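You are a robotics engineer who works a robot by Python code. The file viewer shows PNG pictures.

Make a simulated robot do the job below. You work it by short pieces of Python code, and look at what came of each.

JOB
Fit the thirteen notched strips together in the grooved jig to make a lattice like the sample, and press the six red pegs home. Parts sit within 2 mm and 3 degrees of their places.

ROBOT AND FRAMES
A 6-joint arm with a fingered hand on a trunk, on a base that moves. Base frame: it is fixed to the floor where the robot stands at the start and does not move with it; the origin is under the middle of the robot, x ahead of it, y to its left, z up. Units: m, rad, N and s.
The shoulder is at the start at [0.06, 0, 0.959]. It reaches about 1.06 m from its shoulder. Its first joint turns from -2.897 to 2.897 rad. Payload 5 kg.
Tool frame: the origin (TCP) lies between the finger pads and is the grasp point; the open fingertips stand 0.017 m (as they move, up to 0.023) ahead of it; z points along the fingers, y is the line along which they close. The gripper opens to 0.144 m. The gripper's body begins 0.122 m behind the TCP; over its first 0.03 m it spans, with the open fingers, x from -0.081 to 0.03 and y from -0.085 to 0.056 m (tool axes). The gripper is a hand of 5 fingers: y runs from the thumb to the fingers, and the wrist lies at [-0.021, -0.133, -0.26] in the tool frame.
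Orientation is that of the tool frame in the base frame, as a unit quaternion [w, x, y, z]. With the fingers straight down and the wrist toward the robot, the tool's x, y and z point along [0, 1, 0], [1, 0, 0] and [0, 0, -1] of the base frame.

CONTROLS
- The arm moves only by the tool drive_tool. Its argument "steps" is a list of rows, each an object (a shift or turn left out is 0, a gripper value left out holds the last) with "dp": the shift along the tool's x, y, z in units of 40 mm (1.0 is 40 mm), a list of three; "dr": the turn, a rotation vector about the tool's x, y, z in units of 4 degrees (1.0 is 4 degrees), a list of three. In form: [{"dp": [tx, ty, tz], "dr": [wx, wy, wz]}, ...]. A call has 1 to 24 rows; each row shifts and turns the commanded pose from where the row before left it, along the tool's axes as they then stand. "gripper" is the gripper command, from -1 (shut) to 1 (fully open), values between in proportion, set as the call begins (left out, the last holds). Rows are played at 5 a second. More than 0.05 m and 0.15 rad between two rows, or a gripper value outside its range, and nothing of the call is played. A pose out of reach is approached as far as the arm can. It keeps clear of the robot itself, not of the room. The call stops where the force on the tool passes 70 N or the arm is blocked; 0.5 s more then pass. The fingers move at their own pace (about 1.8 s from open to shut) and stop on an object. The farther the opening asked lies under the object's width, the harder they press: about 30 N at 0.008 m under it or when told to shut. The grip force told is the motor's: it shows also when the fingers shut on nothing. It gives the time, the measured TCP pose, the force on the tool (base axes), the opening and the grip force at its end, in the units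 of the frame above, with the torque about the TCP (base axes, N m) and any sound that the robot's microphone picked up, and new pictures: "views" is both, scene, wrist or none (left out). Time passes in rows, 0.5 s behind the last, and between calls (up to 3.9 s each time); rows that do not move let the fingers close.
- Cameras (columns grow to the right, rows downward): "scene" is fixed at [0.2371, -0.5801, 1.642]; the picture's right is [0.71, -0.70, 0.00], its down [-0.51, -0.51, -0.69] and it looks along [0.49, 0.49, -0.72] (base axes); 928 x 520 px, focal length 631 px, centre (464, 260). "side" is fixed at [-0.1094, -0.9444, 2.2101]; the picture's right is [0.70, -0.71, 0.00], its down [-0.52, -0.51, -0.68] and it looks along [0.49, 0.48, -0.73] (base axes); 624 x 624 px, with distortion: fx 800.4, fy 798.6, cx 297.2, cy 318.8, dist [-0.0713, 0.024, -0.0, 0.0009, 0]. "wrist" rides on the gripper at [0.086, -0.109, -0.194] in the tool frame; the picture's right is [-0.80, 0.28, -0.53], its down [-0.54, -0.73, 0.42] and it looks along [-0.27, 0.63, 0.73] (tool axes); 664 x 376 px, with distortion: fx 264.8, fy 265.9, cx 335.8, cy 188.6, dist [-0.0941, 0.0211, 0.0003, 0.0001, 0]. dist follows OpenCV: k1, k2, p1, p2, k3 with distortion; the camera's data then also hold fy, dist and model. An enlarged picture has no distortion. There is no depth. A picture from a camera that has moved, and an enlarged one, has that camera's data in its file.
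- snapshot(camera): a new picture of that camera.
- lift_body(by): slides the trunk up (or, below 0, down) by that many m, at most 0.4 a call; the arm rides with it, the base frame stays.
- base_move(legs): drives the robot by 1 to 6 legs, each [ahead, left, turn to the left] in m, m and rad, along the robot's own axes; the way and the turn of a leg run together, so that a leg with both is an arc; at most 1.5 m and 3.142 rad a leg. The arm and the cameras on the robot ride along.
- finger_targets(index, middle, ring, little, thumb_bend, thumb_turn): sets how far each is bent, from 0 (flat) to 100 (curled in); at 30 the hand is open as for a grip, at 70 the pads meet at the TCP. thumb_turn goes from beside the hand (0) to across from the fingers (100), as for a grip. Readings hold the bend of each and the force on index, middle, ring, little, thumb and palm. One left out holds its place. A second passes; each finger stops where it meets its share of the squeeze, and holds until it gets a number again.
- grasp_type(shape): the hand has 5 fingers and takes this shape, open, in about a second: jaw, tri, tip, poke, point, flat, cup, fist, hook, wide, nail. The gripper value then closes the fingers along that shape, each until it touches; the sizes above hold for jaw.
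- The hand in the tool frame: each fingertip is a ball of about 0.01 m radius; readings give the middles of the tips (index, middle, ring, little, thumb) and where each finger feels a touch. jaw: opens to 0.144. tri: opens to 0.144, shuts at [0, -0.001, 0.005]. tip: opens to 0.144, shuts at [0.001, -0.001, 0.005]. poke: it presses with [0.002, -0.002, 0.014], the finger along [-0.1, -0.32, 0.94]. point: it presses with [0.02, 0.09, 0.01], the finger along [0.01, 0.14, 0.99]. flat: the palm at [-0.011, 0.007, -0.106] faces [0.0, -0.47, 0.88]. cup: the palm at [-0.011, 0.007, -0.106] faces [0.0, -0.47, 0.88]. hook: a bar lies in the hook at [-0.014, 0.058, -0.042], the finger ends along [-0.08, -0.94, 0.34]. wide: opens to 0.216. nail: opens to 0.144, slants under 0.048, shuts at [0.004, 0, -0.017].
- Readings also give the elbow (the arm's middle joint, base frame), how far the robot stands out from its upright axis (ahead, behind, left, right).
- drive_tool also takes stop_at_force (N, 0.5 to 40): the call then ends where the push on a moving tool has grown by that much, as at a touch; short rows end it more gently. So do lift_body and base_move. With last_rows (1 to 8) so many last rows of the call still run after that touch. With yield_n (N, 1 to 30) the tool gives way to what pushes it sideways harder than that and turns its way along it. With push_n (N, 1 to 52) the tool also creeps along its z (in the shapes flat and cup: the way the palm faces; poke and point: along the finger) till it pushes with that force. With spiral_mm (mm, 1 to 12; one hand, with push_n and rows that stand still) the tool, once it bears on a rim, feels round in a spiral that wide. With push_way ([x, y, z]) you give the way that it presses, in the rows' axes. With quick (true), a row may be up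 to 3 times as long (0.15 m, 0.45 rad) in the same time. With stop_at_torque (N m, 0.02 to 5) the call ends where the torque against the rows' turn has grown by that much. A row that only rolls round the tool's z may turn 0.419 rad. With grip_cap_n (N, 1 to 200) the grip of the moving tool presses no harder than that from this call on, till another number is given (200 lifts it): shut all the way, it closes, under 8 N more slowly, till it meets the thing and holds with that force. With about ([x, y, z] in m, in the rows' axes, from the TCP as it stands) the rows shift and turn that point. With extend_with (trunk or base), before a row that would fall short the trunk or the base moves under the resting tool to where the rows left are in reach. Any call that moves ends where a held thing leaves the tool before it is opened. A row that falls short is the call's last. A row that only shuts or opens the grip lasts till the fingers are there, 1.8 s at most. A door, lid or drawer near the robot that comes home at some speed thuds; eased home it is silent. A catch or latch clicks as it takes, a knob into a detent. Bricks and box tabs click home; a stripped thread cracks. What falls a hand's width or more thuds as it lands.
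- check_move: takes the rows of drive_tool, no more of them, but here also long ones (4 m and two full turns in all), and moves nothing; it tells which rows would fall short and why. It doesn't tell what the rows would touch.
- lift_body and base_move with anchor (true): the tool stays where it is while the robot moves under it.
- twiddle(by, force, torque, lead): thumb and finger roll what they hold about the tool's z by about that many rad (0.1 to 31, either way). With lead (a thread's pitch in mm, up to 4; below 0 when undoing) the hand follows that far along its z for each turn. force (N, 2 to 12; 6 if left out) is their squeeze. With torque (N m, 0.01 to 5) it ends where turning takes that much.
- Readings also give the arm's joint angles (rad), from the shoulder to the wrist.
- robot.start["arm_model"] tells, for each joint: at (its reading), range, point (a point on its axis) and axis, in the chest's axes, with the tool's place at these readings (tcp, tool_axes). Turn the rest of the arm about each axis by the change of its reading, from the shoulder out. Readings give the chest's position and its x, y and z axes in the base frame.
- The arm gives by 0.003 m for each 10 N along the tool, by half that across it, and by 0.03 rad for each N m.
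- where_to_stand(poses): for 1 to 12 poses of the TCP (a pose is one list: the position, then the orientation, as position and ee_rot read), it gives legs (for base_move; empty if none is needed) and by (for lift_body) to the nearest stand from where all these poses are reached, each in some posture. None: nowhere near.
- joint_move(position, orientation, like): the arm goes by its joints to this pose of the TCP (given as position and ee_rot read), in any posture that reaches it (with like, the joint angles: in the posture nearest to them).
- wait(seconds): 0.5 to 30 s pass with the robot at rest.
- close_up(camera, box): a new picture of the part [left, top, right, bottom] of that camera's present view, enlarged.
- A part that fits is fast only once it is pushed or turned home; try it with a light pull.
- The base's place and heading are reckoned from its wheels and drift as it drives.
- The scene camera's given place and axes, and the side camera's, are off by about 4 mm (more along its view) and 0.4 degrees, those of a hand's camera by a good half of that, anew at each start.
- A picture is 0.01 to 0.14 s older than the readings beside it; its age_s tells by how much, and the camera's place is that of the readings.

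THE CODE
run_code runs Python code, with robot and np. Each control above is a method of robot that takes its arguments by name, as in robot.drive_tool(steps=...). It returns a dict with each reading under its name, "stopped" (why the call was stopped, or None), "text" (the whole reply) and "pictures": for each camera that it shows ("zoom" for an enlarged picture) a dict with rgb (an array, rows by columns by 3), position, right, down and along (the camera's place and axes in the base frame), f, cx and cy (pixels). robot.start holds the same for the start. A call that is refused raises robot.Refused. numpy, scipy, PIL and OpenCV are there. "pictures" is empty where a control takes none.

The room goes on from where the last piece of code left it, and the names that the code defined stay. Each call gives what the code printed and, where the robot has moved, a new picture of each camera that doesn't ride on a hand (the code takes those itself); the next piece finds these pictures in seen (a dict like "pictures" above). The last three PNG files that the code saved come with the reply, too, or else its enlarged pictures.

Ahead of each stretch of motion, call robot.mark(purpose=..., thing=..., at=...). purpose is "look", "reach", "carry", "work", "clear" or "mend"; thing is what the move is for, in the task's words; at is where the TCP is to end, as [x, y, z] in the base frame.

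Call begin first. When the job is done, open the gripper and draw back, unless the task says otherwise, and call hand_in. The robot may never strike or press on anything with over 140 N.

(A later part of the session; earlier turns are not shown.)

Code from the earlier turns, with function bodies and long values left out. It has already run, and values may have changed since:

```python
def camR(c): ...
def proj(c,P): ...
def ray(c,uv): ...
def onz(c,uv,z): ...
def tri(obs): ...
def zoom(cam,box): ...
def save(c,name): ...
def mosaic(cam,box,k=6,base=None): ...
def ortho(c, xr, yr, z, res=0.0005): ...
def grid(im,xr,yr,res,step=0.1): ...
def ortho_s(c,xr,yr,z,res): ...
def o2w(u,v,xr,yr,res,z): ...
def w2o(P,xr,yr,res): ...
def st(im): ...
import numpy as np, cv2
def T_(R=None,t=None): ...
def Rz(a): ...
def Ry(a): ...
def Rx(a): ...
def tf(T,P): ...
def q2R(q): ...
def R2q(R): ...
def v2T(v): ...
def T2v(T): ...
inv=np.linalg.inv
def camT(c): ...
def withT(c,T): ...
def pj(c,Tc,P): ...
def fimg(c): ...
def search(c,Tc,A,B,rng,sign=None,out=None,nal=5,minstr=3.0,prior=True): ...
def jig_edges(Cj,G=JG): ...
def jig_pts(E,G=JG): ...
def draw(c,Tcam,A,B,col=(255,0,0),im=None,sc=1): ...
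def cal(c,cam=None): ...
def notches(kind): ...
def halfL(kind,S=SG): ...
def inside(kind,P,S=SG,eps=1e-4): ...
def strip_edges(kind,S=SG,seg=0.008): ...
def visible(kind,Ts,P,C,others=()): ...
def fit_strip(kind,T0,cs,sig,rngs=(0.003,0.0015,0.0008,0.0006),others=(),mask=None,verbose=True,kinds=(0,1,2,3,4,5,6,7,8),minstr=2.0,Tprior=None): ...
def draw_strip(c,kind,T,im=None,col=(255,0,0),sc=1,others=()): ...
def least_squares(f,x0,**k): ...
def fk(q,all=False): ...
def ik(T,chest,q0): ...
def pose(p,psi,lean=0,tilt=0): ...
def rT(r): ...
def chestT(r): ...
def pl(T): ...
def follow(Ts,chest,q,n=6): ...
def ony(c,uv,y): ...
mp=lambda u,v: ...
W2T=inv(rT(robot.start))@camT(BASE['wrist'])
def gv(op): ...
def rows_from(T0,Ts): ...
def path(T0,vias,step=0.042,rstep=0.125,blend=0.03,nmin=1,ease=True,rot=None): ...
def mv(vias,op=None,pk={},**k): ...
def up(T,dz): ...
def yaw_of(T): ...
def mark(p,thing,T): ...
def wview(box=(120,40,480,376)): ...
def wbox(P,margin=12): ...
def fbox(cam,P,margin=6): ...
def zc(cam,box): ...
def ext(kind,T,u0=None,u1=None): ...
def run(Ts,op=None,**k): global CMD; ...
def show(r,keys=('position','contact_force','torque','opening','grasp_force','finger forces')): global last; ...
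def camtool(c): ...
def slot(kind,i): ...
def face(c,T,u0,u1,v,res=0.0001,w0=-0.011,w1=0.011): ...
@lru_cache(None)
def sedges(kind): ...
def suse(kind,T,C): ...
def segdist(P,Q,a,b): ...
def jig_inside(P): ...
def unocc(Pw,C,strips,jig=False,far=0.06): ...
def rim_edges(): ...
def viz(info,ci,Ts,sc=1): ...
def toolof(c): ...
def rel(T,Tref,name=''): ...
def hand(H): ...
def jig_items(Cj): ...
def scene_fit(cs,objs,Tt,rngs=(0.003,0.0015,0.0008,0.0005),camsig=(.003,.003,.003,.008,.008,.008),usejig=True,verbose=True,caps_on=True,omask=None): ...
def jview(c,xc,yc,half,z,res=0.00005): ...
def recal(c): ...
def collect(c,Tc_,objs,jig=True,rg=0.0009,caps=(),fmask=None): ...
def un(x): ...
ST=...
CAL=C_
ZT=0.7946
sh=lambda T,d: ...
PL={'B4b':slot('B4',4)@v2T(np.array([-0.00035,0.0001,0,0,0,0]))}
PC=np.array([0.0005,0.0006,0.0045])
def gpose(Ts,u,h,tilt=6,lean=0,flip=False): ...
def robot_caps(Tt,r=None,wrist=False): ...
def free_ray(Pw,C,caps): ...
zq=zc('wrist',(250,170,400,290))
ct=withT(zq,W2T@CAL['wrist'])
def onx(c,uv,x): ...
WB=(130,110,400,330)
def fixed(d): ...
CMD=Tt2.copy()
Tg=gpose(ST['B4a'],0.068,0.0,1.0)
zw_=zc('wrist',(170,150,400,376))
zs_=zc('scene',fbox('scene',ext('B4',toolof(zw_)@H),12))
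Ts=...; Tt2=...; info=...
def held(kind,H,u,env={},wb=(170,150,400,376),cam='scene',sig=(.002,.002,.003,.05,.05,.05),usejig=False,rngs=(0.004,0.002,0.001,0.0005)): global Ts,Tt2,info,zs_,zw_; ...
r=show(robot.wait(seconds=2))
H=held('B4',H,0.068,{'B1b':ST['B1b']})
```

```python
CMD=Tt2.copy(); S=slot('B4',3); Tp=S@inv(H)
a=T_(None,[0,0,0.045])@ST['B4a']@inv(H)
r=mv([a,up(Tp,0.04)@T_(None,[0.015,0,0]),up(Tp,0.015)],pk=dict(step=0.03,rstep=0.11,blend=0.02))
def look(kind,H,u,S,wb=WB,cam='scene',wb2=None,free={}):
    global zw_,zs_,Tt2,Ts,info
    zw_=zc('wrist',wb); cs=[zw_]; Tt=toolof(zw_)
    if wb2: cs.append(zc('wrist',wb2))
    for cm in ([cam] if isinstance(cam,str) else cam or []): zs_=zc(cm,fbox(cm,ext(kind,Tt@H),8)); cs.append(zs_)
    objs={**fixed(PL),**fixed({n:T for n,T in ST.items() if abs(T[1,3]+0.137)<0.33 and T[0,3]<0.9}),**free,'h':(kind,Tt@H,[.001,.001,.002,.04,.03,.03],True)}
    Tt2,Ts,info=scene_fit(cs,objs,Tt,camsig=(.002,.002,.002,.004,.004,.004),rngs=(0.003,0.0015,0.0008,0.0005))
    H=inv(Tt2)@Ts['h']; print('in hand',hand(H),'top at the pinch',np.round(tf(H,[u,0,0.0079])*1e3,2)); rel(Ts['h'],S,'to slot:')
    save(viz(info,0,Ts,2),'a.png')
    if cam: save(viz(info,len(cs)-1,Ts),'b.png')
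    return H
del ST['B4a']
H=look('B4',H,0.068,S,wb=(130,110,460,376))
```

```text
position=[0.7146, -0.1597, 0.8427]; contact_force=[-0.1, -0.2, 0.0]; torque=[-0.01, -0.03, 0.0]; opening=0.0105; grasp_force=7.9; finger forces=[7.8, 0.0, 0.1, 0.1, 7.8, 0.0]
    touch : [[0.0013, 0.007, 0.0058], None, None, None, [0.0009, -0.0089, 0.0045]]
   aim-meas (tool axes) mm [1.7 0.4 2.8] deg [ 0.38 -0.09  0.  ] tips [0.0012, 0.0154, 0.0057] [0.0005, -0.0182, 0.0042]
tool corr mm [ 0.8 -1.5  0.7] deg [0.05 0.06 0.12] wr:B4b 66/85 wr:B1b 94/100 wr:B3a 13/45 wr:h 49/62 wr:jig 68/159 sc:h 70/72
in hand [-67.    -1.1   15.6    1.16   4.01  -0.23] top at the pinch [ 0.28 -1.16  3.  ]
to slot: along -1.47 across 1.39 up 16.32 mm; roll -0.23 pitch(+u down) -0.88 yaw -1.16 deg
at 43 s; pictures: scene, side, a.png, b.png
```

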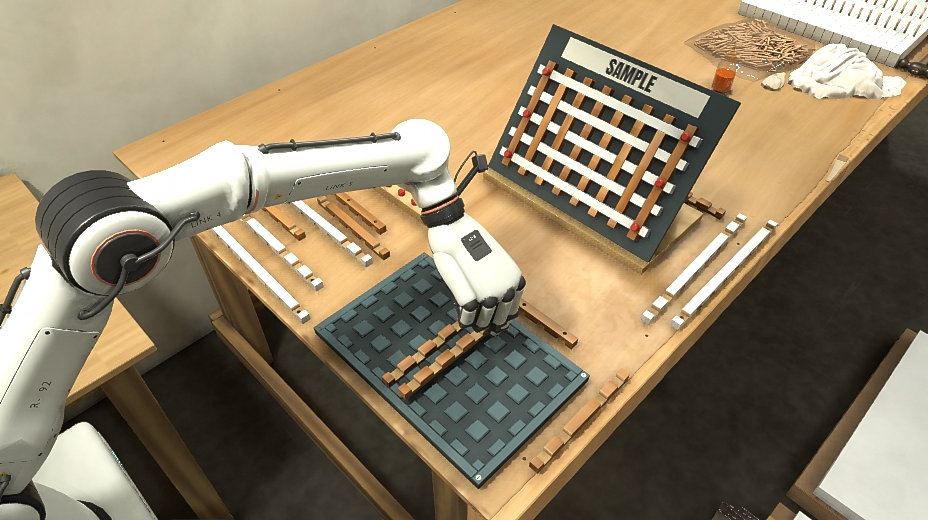

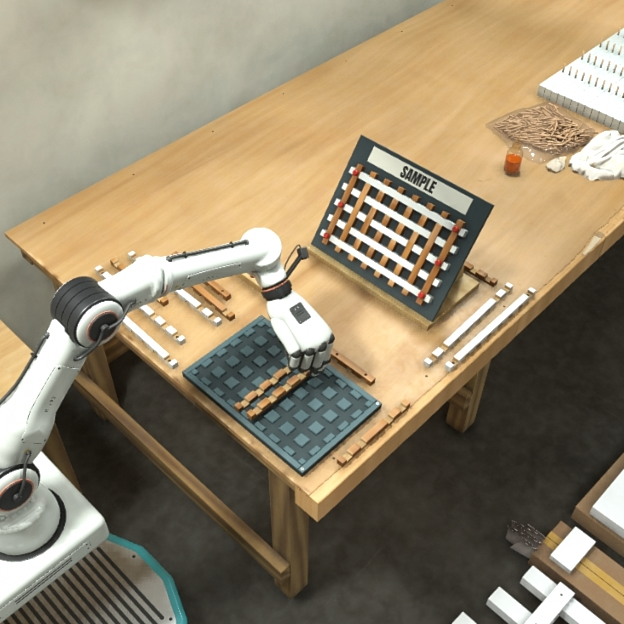

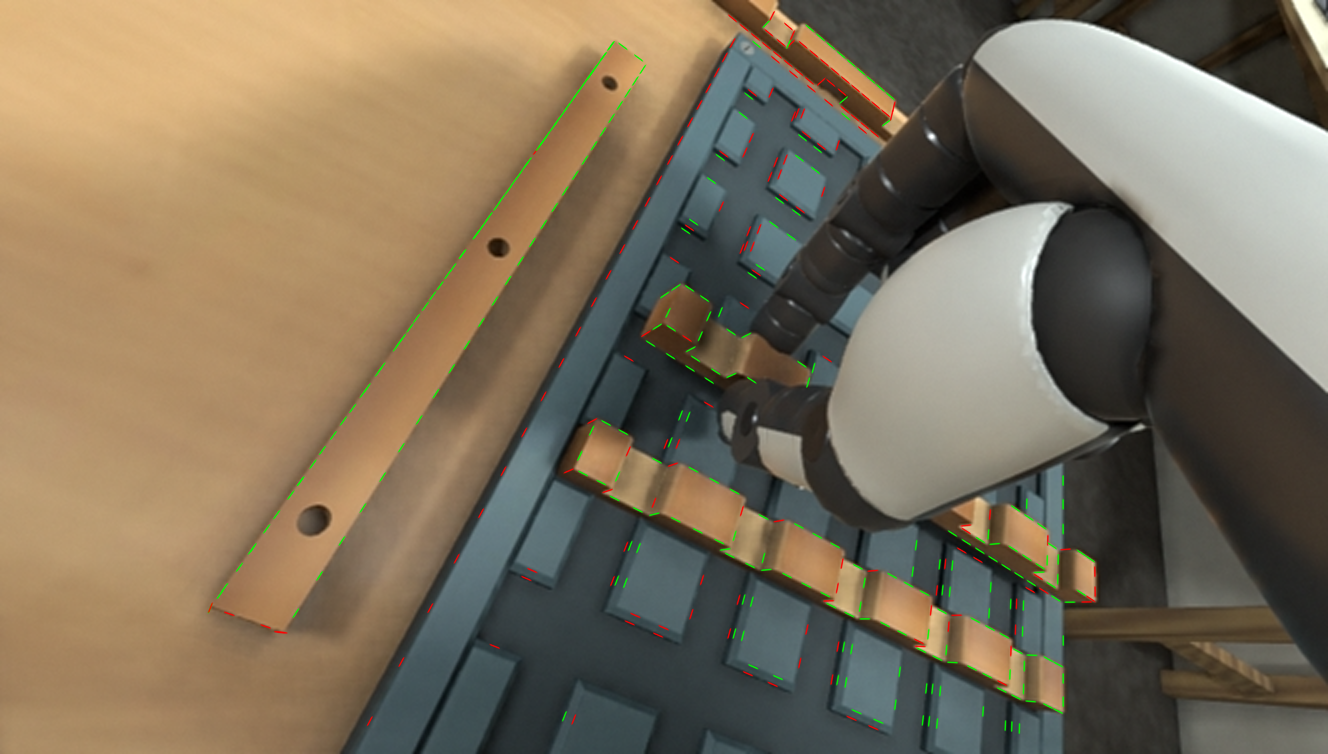

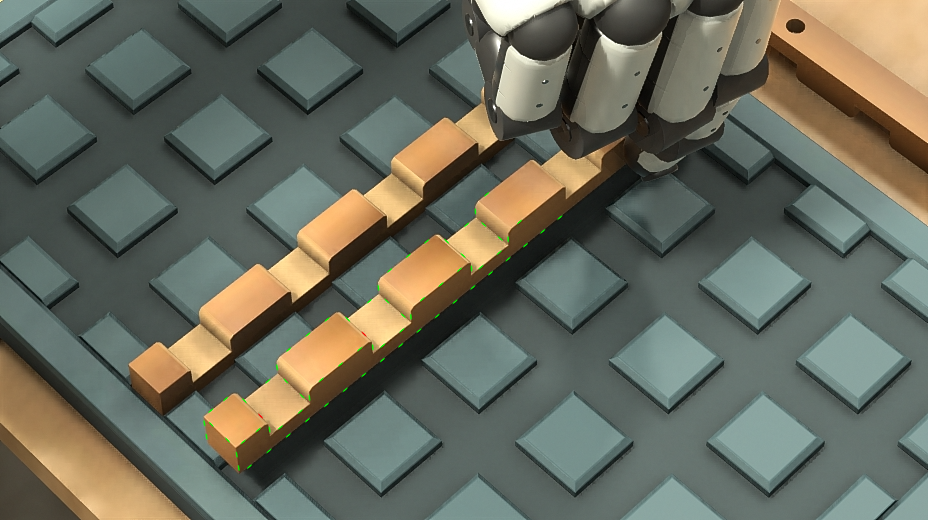

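```python
def goto(S,H,h,n=3,**k):
    global CMD
    CMD=Tt2.copy(); T=up(S,h)@inv(H); mid=T.copy(); mid[2,3]=(CMD[2,3]+T[2,3])/2
    return run([mid,T] if n==2 else [mid,up(T,(mid[2,3]-T[2,3])*0.3),T],**k)
r=goto(S,H,0.0075)
H=look('B4',H,0.068,S,wb=(130,110,460,376))
```

```text
position=[0.7173, -0.159, 0.8322]; contact_force=[0.2, 0.7, 0.2]; torque=[0.01, 0.02, -0.03]; opening=0.0105; grasp_force=8.0; finger forces=[7.7, 0.0, 0.0, 0.0, 7.8, 0.0]
    touch : [[0.0006, 0.0072, 0.0063], None, None, None, [0.0008, -0.0091, 0.0039]]
   aim-meas (tool axes) mm [-1.1  1.  -0.4] deg [-0.14 -0.11 -0.08] tips [0.0012, 0.0154, 0.0057] [0.0005, -0.0182, 0.0042]
tool corr mm [ 0.  -0.9  1.5] deg [-0.07  0.02  0.18] wr:B4b 63/79 wr:B1b 83/100 wr:B3a 17/39 wr:h 35/49 wr:jig 67/145 sc:h 52/54
in hand [-67.    -1.1   15.9    0.78   4.2   -0.24] top at the pinch [ 0.23 -1.19  3.05]
to slot: along 0.75 across 0.20 up 5.19 mm; roll -0.27 pitch(+u down) -0.45 yaw -0.08 deg
at 44 s; pictures: scene, side, a.png, b.png
```

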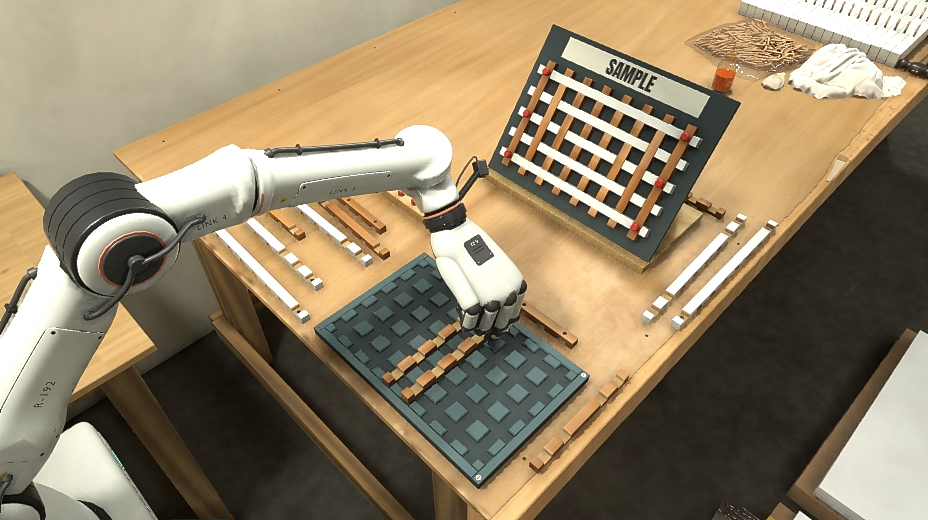

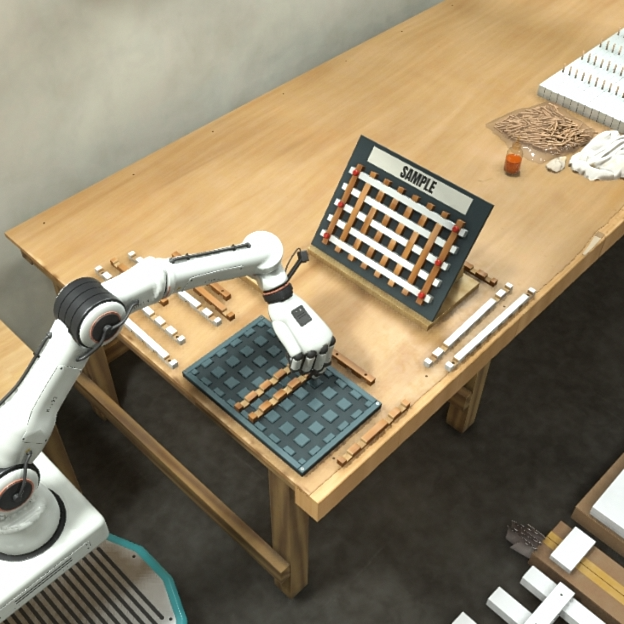

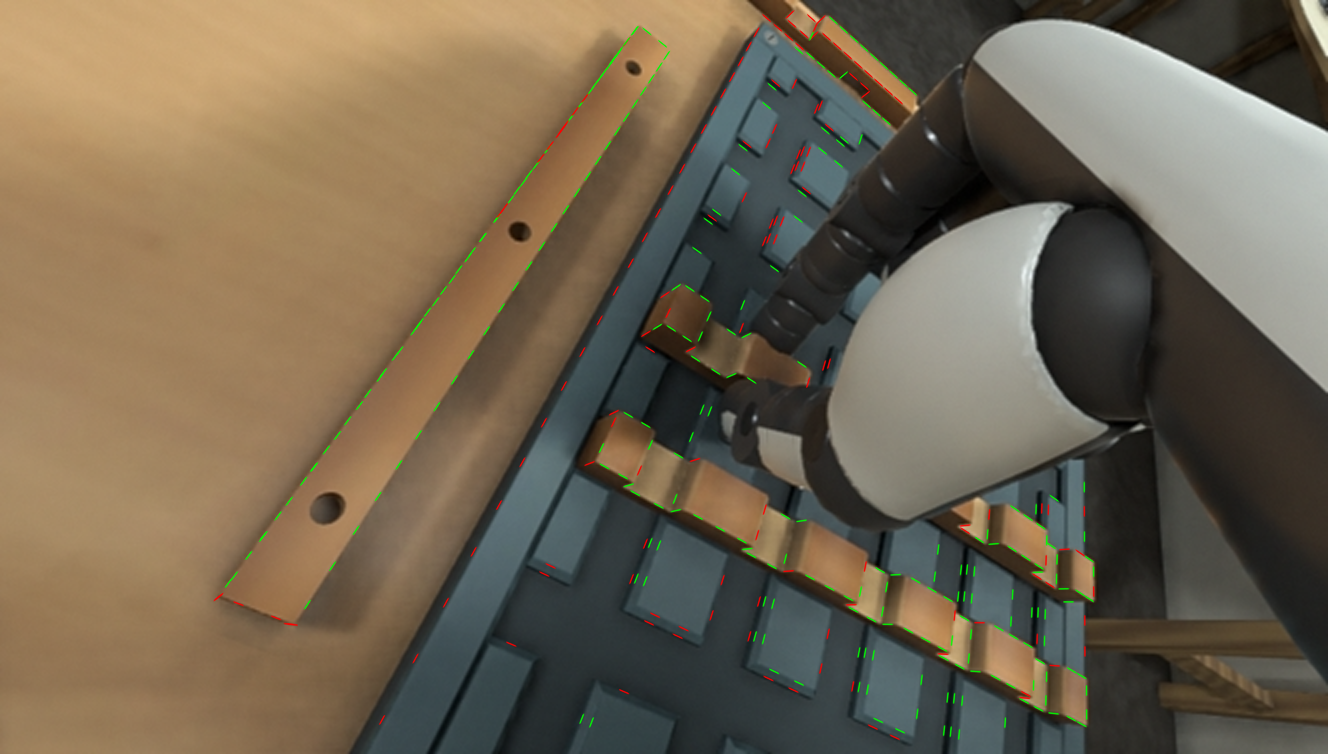

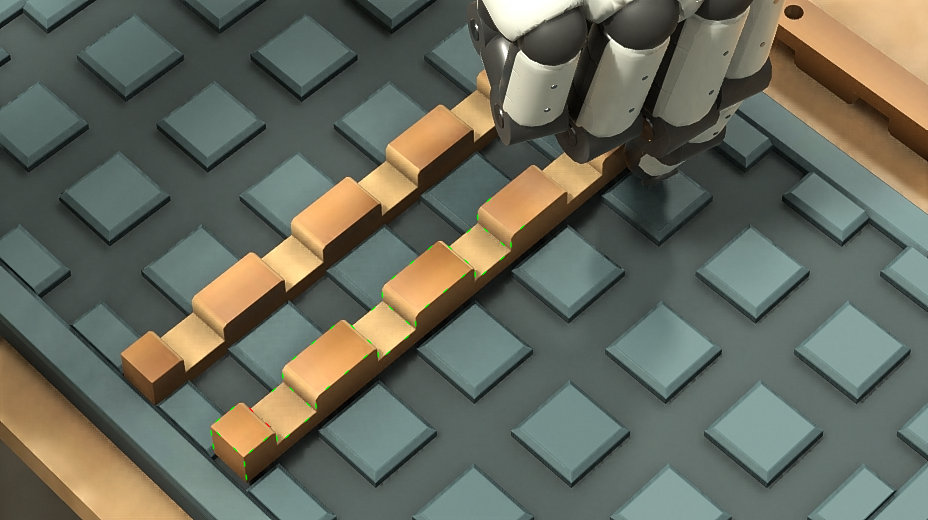

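```python
def check(nm,S,wb=WB,cam='scene',T0=None):
    global zw_,zs_,Tt2,Ts,info
    kind=nm[:2]; zw_=zc('wrist',wb); cs=[zw_]
    for cm in ([cam] if isinstance(cam,str) else cam or []): zs_=zc(cm,fbox(cm,ext(kind,S),8)); cs.append(zs_)
    objs={**fixed({n:T for n,T in PL.items() if n!=nm}),**fixed({n:T for n,T in ST.items() if abs(T[1,3]+0.137)<0.33 and T[0,3]<0.9}),'h':(kind,S if T0 is None else T0,[.001,.001,.004,.03,.03,.01],False)}
    Tt2,Ts,info=scene_fit(cs,objs,toolof(zw_),camsig=(.002,.002,.002,.004,.004,.004),rngs=(0.004,0.002,0.001,0.0005))
    v=rel(Ts['h'],S,nm+' to slot:'); PL[nm]=S@v2T(np.array([v[0],v[1],0,0,0,v[5]]))
    save(viz(info,0,Ts,2),'a.png')
    if cam: save(viz(info,len(cs)-1,Ts),'b.png')
    return v
CMD=Tt2.copy(); mark('clear','second brown strip with all notches on top',up(CMD,0.04))
T=sh(CMD,[-0.0005,0,0]); r=run([T,T],op=0.019)
v=check('B4a',S,wb=(130,110,460,376))
```

```text
position=[0.7167, -0.1605, 0.8294]; contact_force=[-0.3, 0.6, -0.5]; torque=[0.01, -0.01, -0.01]; opening=0.0175; grasp_force=0.1; finger forces=[0.0, 0.1, 0.0, 0.1, 0.0, 0.0]
   aim-meas (tool axes) mm [-0.4 -0.6 -1.5] deg [-0.02  0.14  0.02] tips [0.0017, 0.0206, 0.0059] [0.0001, -0.0214, 0.0046]
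tool corr mm [ 0.9 -0.6  0.1] deg [-0.06 -0.    0.1 ] wr:B4b 62/80 wr:B1b 93/100 wr:B3a 16/39 wr:h 35/45 wr:jig 71/151 sc:h 51/53
B4a to slot: along 0.24 across -0.02 up -0.02 mm; roll -0.35 pitch(+u down) -0.05 yaw -0.02 deg
at 46 s; pictures: scene, side, a.png, b.png
```

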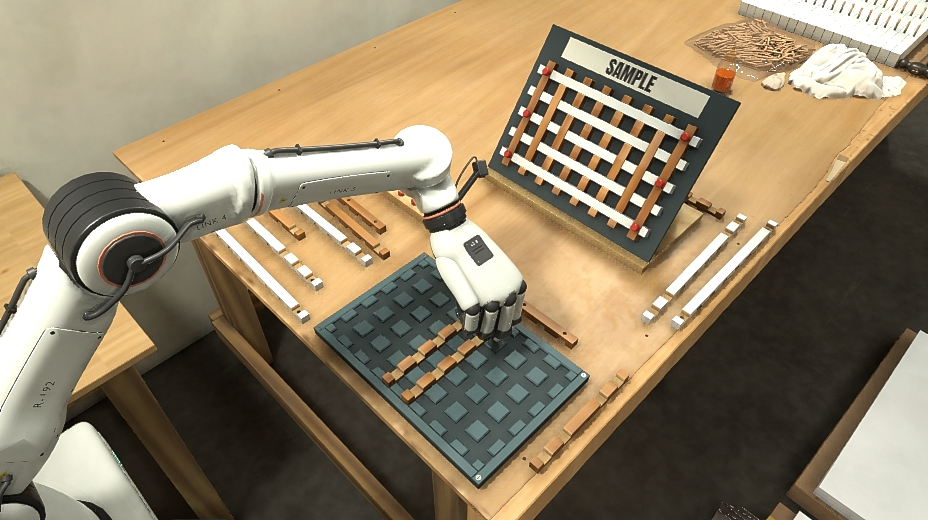

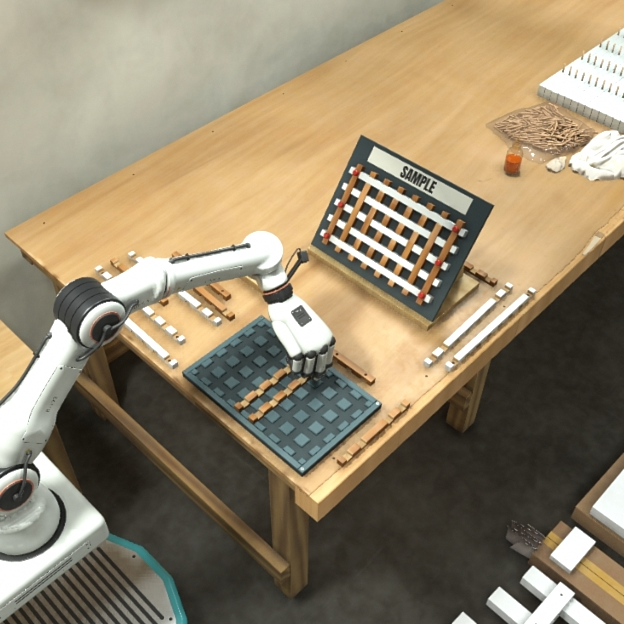

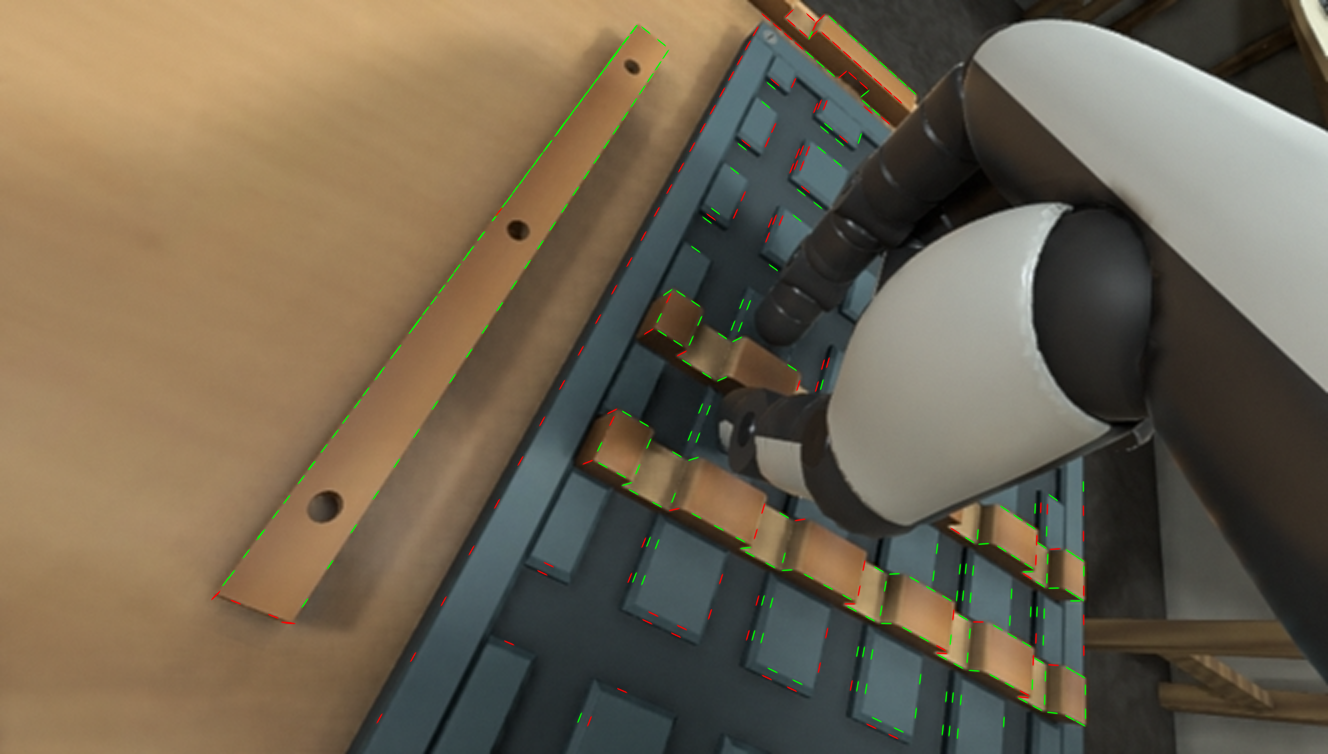

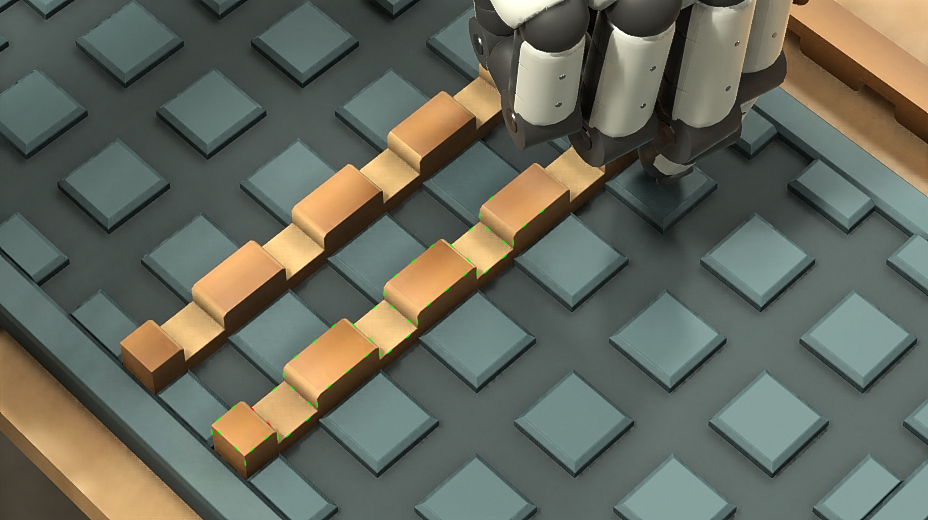

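```python
def near(p,r=0.30,skip=()): return {n:T for n,T in ST.items() if n not in skip and np.linalg.norm(T[:2,3]-p[:2])<r}
def small(im,w=900): return cv2.resize(im,(w,int(im.shape[0]*w/im.shape[1])),interpolation=cv2.INTER_AREA)
def approach(nm,u,vias,thing,op=0.021,tilt=0,lean=0,flip=False,h=0.040,pk=dict(blend=0.04),wb=(110,110,420,376),usejig=False):
    global zw_,Tt2,Ts,info,CMD
    mark('reach',thing,gpose(ST[nm],u,0.0143,tilt,lean,flip))
    r=mv(list(vias)+[gpose(ST[nm],u,h,tilt,lean,flip)],op=op,pk=pk)
    zw_=zc('wrist',wb)
    Tt2,Ts,info=scene_fit([zw_],fixed({**near(ST[nm][:3,3]),**(PL if usejig else {})}),toolof(zw_),camsig=(.002,.002,.002,.003,.003,.003),usejig=usejig,rngs=(0.004,0.002,0.001,0.0005))
    CMD=Tt2.copy(); print('pinch in strip frame',np.round(tf(inv(ST[nm])@Tt2,PC)*1e3,1)); save(small(viz(info,0,Ts,2)),'a.png')
def grip(nm,u,tilt=0,lean=0,flip=False,cap=8,wb=(110,110,420,376),cam=None):
    global zw_,zs_,Tt2,Ts,info,CMD
    Tg=gpose(ST[nm],u,0.0105,tilt,lean,flip)
    r=run(path(CMD,[up(Tg,0.02),Tg],step=0.0048,blend=0.004,ease=False),stop_at_force=3)
    hh=tf(rT(r),PC)[2]-ZT; print('pinch height %.1f'%(hh*1e3))
    if hh>0.0175: print('too high'); return None
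    r=run([CMD]*3,op=0.0,grip_cap_n=cap,push_n=4)
    zw_=zc('wrist',wb); cs=[zw_]
    if cam: zs_=zc(cam,fbox(cam,ext(nm[:2],ST[nm]))); cs.append(zs_)
    Tt2,Ts,info=scene_fit(cs,{**fixed(near(ST[nm][:3,3],skip=(nm,))),'h':(nm[:2],ST[nm],[.002,.002,.0005,.03,.003,.03],False)},toolof(zw_),camsig=(.0015,.0015,.001,.003,.003,.003),usejig=False,rngs=(0.005,0.003,0.0015,0.0008,0.0005))
    H=inv(Tt2)@Ts['h']; rel(Ts['h'],ST[nm],'moved'); print('in hand',hand(H),'top at the pinch',np.round(tf(H,[u,0,0.0079])*1e3,2)); CMD=Tt2.copy()
    save(small(viz(info,0,Ts,2)),'a.png'); return H
CMD=Tt2.copy()
Tg=gpose(ST['W3'],0,0.0143,0)
approach('W3',0,[up(CMD,0.04),sh(up(Tg,0.05),[0,-0.04,0])],'white middle strip')
H=grip('W3',0,cam='scene')
```

```text
position=[0.5884, 0.3028, 0.8397]; contact_force=[0.4, 0.0, 0.4]; torque=[0.0, 0.04, 0.01]; opening=0.0211; grasp_force=0.1; finger forces=[0.0, 0.0, 0.0, 0.0, 0.1, 0.1]
   aim-meas (tool axes) mm [0.4 1.6 0.6] deg [-0.4   0.08  0.13] tips [-0.0003, 0.0211, 0.0063] [0.0001, -0.0214, 0.0046]
tool corr mm [-0.3 -1.9 -1.6] deg [-0.01 -0.05 -0.12] wr:W1a 84/120 wr:W3 83/129 wr:B2a 63/76 wr:W2a 51/74 wr:B2b 13/25 wr:B1a 37/40
pinch in strip frame [-0.1  1.  32.6]
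STOP: stopped in row 7: the force on the tool changed by as much as was asked; the commanded pos; position=[0.5907, 0.3038, 0.8122]; contact_force=[0.2, -0.1, 2.2]; torque=[0.0, 0.04, -0.01]; opening=0.0222; grasp_force=0.1; finger forces=[0.4, 0.0, 0.0, 0.0, 0.7, 0.0]
    touch : [[0.005, 0.0229, 0.0185], None, None, None, [0.0051, -0.0255, 0.019]]
   aim-meas (tool axes) mm [-0.6 -0.7  2.6] deg [0.16 0.16 0.13] tips [0.0008, 0.0202, 0.0052] [0.0003, -0.0211, 0.0041]
pinch height 13.1
position=[0.5909, 0.3035, 0.8131]; contact_force=[0.2, 0.0, 2.6]; torque=[0.03, 0.01, 0.0]; opening=0.0137; grasp_force=7.7; finger forces=[9.0, 0.0, 0.1, 0.0, 9.0, 0.0]
    mean force : [-0.2, -0.42, 3.3]
    touch : [[0.0013, 0.0097, 0.008], None, None, None, [0.001, -0.0099, 0.0067]]
   aim-meas (tool axes) mm [ 0.3 -0.2  0.9] deg [-0.   -0.    0.08] tips [0.0013, 0.016, 0.005] [-0.0003, -0.0167, 0.0045]
tool corr mm [-0.8 -0.8 -0.3] deg [0.07 0.01 0.01] wr:W1a 90/123 wr:B2a 50/58 wr:W2a 36/59 wr:B2b 17/24 wr:B1a 27/28 wr:h 81/122 sc:h 85/97
moved along 0.22 across 0.57 up 0.43 mm; roll -0.46 pitch(+u down) -0.01 yaw 1.37 deg
in hand [ 1.3  -0.3  10.1  -0.33  0.09 -1.23] top at the pinch [ 1.24 -0.3   2.21]
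at 54 s; pictures: scene, side, a.png
```

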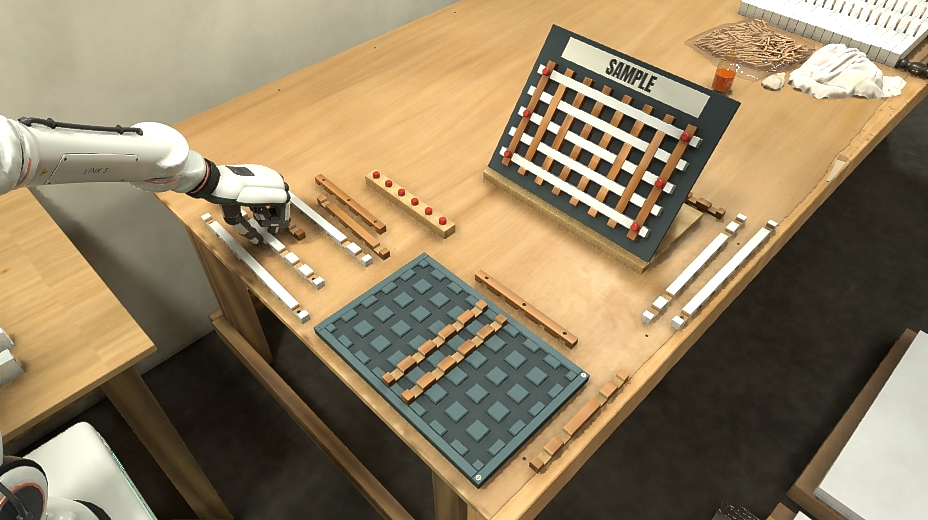

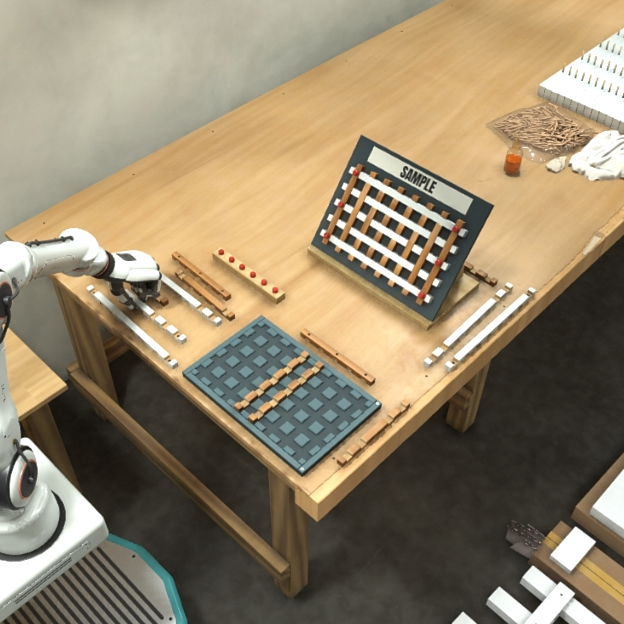

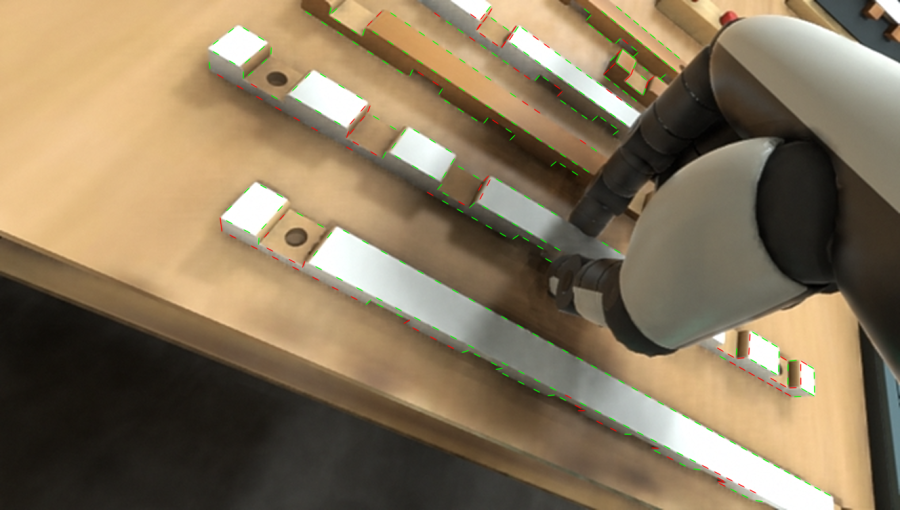

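```python
def carry(nm,H,S,thing,vias=None,h=0.022,lift=0.047,pk=dict(step=0.035,rstep=0.10,blend=0.025)):
    Tp=S@inv(H); mark('carry',thing,up(Tp,0.005))
    a=up(CMD,lift); b=up(Tp,max(h+0.012,a[2,3]-Tp[2,3])); d=a[:3,3]-b[:3,3]; b[:3,3]+=d/np.linalg.norm(d)*0.015
    r=mv([a]+(vias or [])+[b,up(Tp,h)],pk=pk); ST.pop(nm,None); return r
def look(kind,H,u,S,wb=(110,110,430,376),cam='scene',wb2=None,free={},both=False):
    global zw_,zs_,Tt2,Ts,info
    zw_=zc('wrist',wb); cs=[zw_]; Tt=toolof(zw_)
    if wb2: cs.append(zc('wrist',wb2))
    for cm in ([cam] if isinstance(cam,str) else cam or []): zs_=zc(cm,fbox(cm,ext(kind,Tt@H),8)); cs.append(zs_)
    objs={**fixed(PL),**fixed({n:T for n,T in ST.items() if n=='B1b'}),**free,'h':(kind,Tt@H,[.001,.001,.002,.04,.03,.03],True)}
    Tt2,Ts,info=scene_fit(cs,objs,Tt,camsig=(.002,.002,.002,.004,.004,.004),rngs=(0.004,0.002,0.001,0.0005))
    H=inv(Tt2)@Ts['h']; print('in hand',hand(H),'top at the pinch',np.round(tf(H,[u,0,0.0079])*1e3,2)); rel(Ts['h'],S,'to slot:')
    save(small(viz(info,0,Ts,2),1000),'a.png')
    if cam and both: save(viz(info,len(cs)-1,Ts),'b.png')
    return H
S=slot('W3',2); r=carry('W3',H,S,'white middle strip')
H=look('W3',H,0,S,both=True)
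```

```text
position=[0.6473, -0.1405, 0.8463]; contact_force=[0.1, -0.2, -1.3]; torque=[0.05, 0.0, 0.0]; opening=0.0138; grasp_force=8.0; finger forces=[7.6, 0.0, 0.0, 0.0, 7.7, 0.1]
    touch : [[0.001, 0.0076, 0.005], None, None, None, [0.0002, -0.0081, 0.0042]]
   aim-meas (tool axes) mm [ 2.3  1.1 -0.1] deg [ 0.42  0.15 -0.48] tips [0.0013, 0.016, 0.005] [-0.0005, -0.0158, 0.0043]
tool corr mm [ 1.  -0.1 -0.6] deg [-0.   -0.16  0.02] wr:B4b 68/79 wr:B4a 25/31 wr:B1b 38/49 wr:h 107/133 wr:jig 101/226 sc:h 81/91
in hand [ 1.6   0.1  10.2   0.72  0.03 -0.14] top at the pinch [1.62 0.19 2.33]
to slot: along -1.78 across -0.23 up 21.58 mm; roll 0.78 pitch(+u down) 0.26 yaw -1.57 deg
at 58 s; pictures: scene, side, a.png, b.png
```

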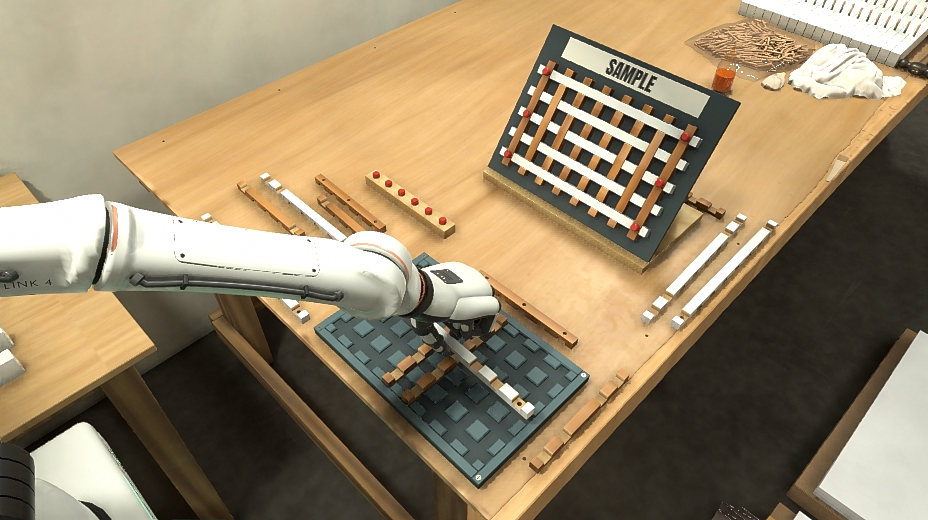

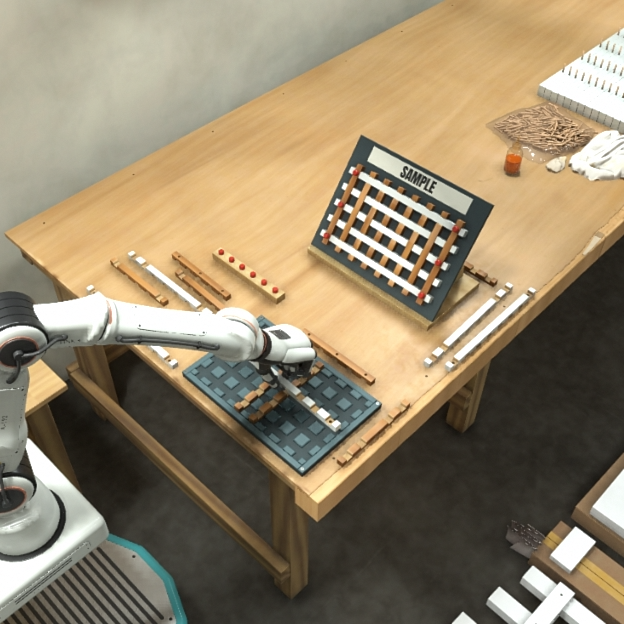

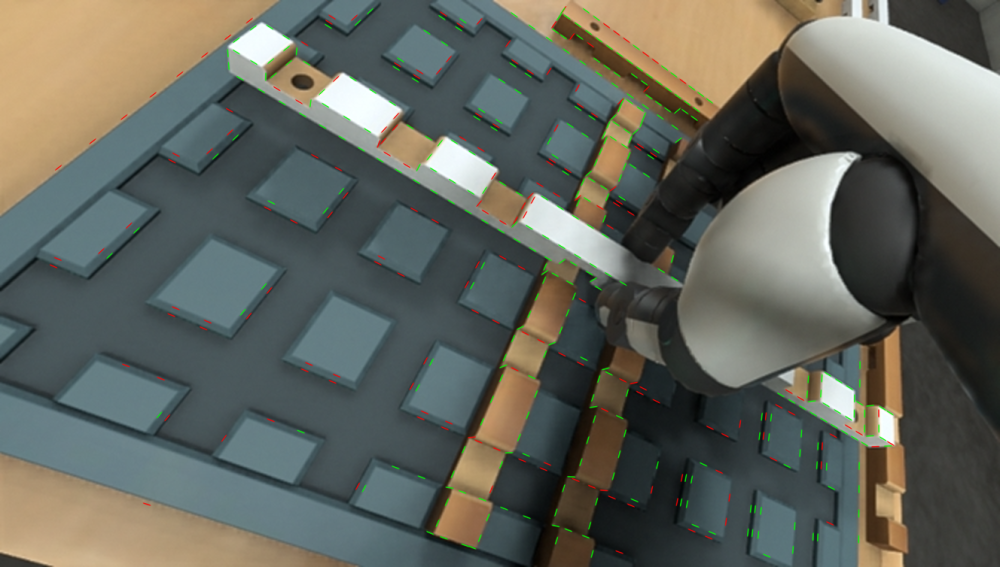

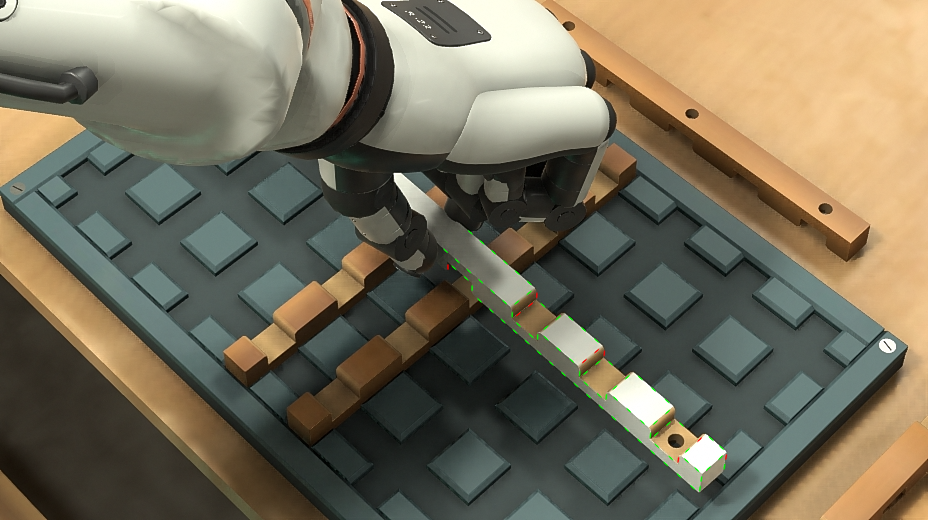

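```python
def goto(S,H,h,**k):
    """correct sideways first, then sink"""
    global CMD
    CMD=Tt2.copy(); T=up(S,h)@inv(H); dz=CMD[2,3]-T[2,3]
    return run([up(T,dz*0.85),up(T,dz*0.5),up(T,dz*0.15),T] if dz>0.007 else [up(T,dz*0.8),up(T,dz*0.35),T],**k)
r=goto(S,H,0.0105,stop_at_force=3)
H=look('W3',H,0,S)
```

```text
position=[0.6474, -0.1364, 0.8348]; contact_force=[0.2, 0.5, -1.0]; torque=[-0.01, 0.03, -0.01]; opening=0.0136; grasp_force=7.8; finger forces=[7.6, 0.0, 0.0, 0.0, 7.6, 0.0]
    touch : [[0.0, 0.0097, 0.005], None, None, None, [0.0003, -0.0074, 0.0041]]
   aim-meas (tool axes) mm [-2.2  0.6 -0.2] deg [-0.4  -0.19  0.05] tips [0.0013, 0.016, 0.005] [0.0012, -0.0153, 0.0044]
tool corr mm [-0.3 -1.   0.1] deg [-0.03 -0.02  0.13] wr:B4b 67/77 wr:B4a 4/23 wr:B1b 34/44 wr:h 105/134 wr:jig 111/228 sc:h 79/89
in hand [ 1.6   0.   10.1   0.77  0.13  0.07] top at the pinch [1.55 0.13 2.24]
to slot: along 1.37 across 0.25 up 10.11 mm; roll 0.37 pitch(+u down) -0.35 yaw -0.13 deg
at 59 s; pictures: scene, side, a.png
```

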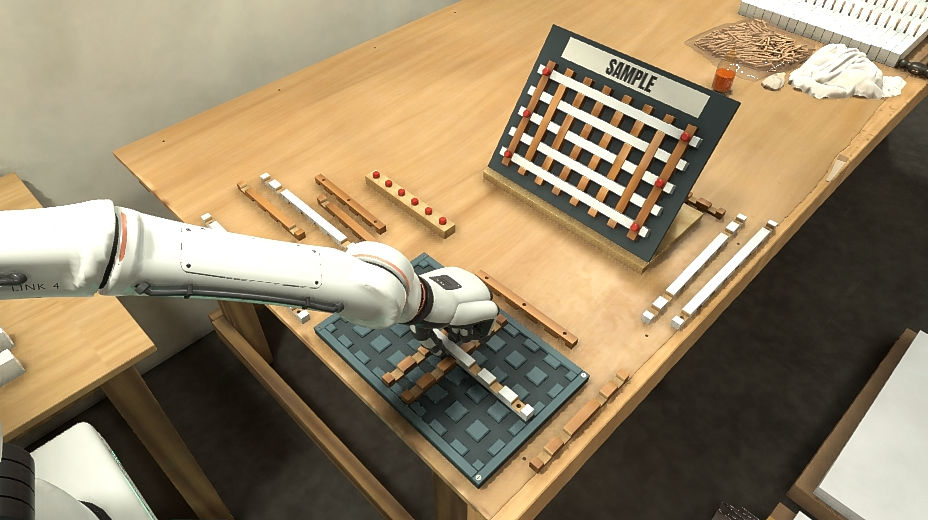

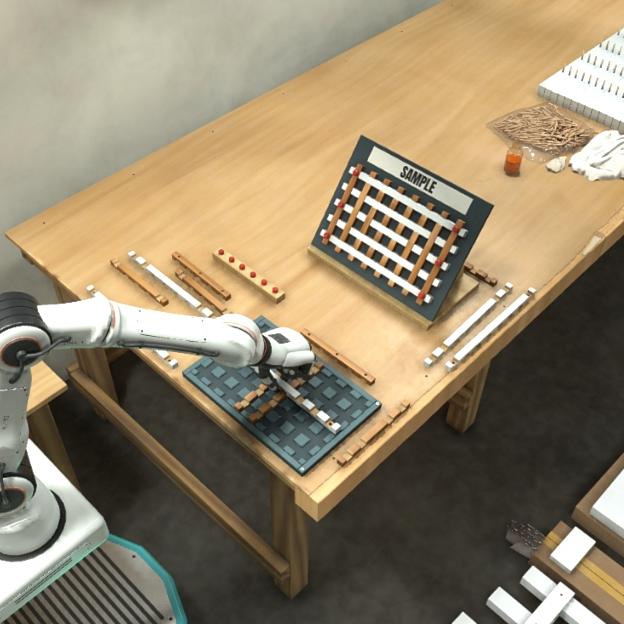

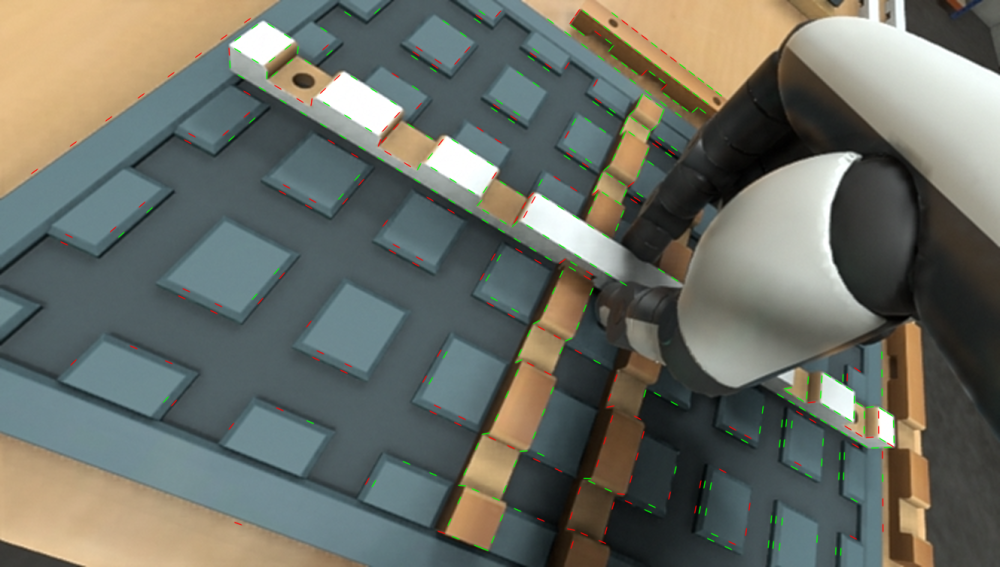

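```python
def run(Ts,op=None,**k):
    global CMD,AIM
    for i in range(0,len(Ts),24):
        part=Ts[i:i+24]; kk=dict(k)
        if op is not None and i==0: kk['gripper']=gv(op)
        r=robot.drive_tool(steps=rows_from(CMD,part),**kk)
        CMD=part[-1].copy()
        if r['stopped']: break
    show(r); e=T2v(inv(rT(r))@CMD); print('   aim-meas mm',np.round(e[:3]*1e3,1),'deg',np.round(np.degrees(e[3:]),2),'tips',r['fingertips'][0],r['fingertips'][4])
    AIM=None if (r['stopped'] or 'push_n' in k) else CMD.copy()
    CMD=rT(r); return r
AIM=up(S,0.0105)@inv(H)
def believed(g=0.6):
    """where the commanded pose most likely stands: between the chain of commands and what the cameras see"""
    if AIM is None: return Tt2.copy()
    e=T2v(inv(AIM)@Tt2); print('   seen-aim mm',np.round(e[:3]*1e3,1),'deg',np.round(np.degrees(e[3:]),2)); return AIM@v2T(e*g)
def goto(S,H,h,g=0.5,**k):
    global CMD
    CMD=believed(g); T=up(S,h)@inv(H); dz=CMD[2,3]-T[2,3]
    return run([up(T,dz*0.85),up(T,dz*0.5),up(T,dz*0.15),T] if dz>0.007 else [up(T,dz*0.85),up(T,dz*0.5),up(T,dz*0.2),T],**k)
r=goto(S,H,0.004,g=0.75,stop_at_force=3)
H=look('W3',H,0,S)
```

```text
seen-aim mm [ 1.3 -0.2  0.4] deg [0.37 0.35 0.13]
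position=[0.6479, -0.1378, 0.8292]; contact_force=[-0.8, -0.2, 0.9]; torque=[0.0, 0.03, 0.02]; opening=0.0136; grasp_force=7.9; finger forces=[7.6, 0.0, 0.0, 0.0, 9.7, 0.1]
    touch : [[0.0011, 0.0098, 0.0057], None, None, None, [0.0025, -0.0101, 0.0073]]
   aim-meas mm [-0.8  0.1  0.8] deg [ 0.04  0.03 -0.16] tips [0.0013, 0.016, 0.005] [0.0012, -0.0153, 0.0044]
tool corr mm [-0.8 -0.1  0.2] deg [-0.1  -0.03 -0.07] wr:B4b 67/81 wr:B4a 15/23 wr:B1b 35/43 wr:h 80/108 wr:jig 133/228 sc:h 60/71
in hand [ 1.7   0.1  10.2   0.72 -0.3   0.05] top at the pinch [1.73 0.24 2.34]
to slot: along 0.40 across -0.24 up 5.18 mm; roll -0.05 pitch(+u down) 0.39 yaw 0.03 deg
at 60 s; pictures: scene, side, a.png
```

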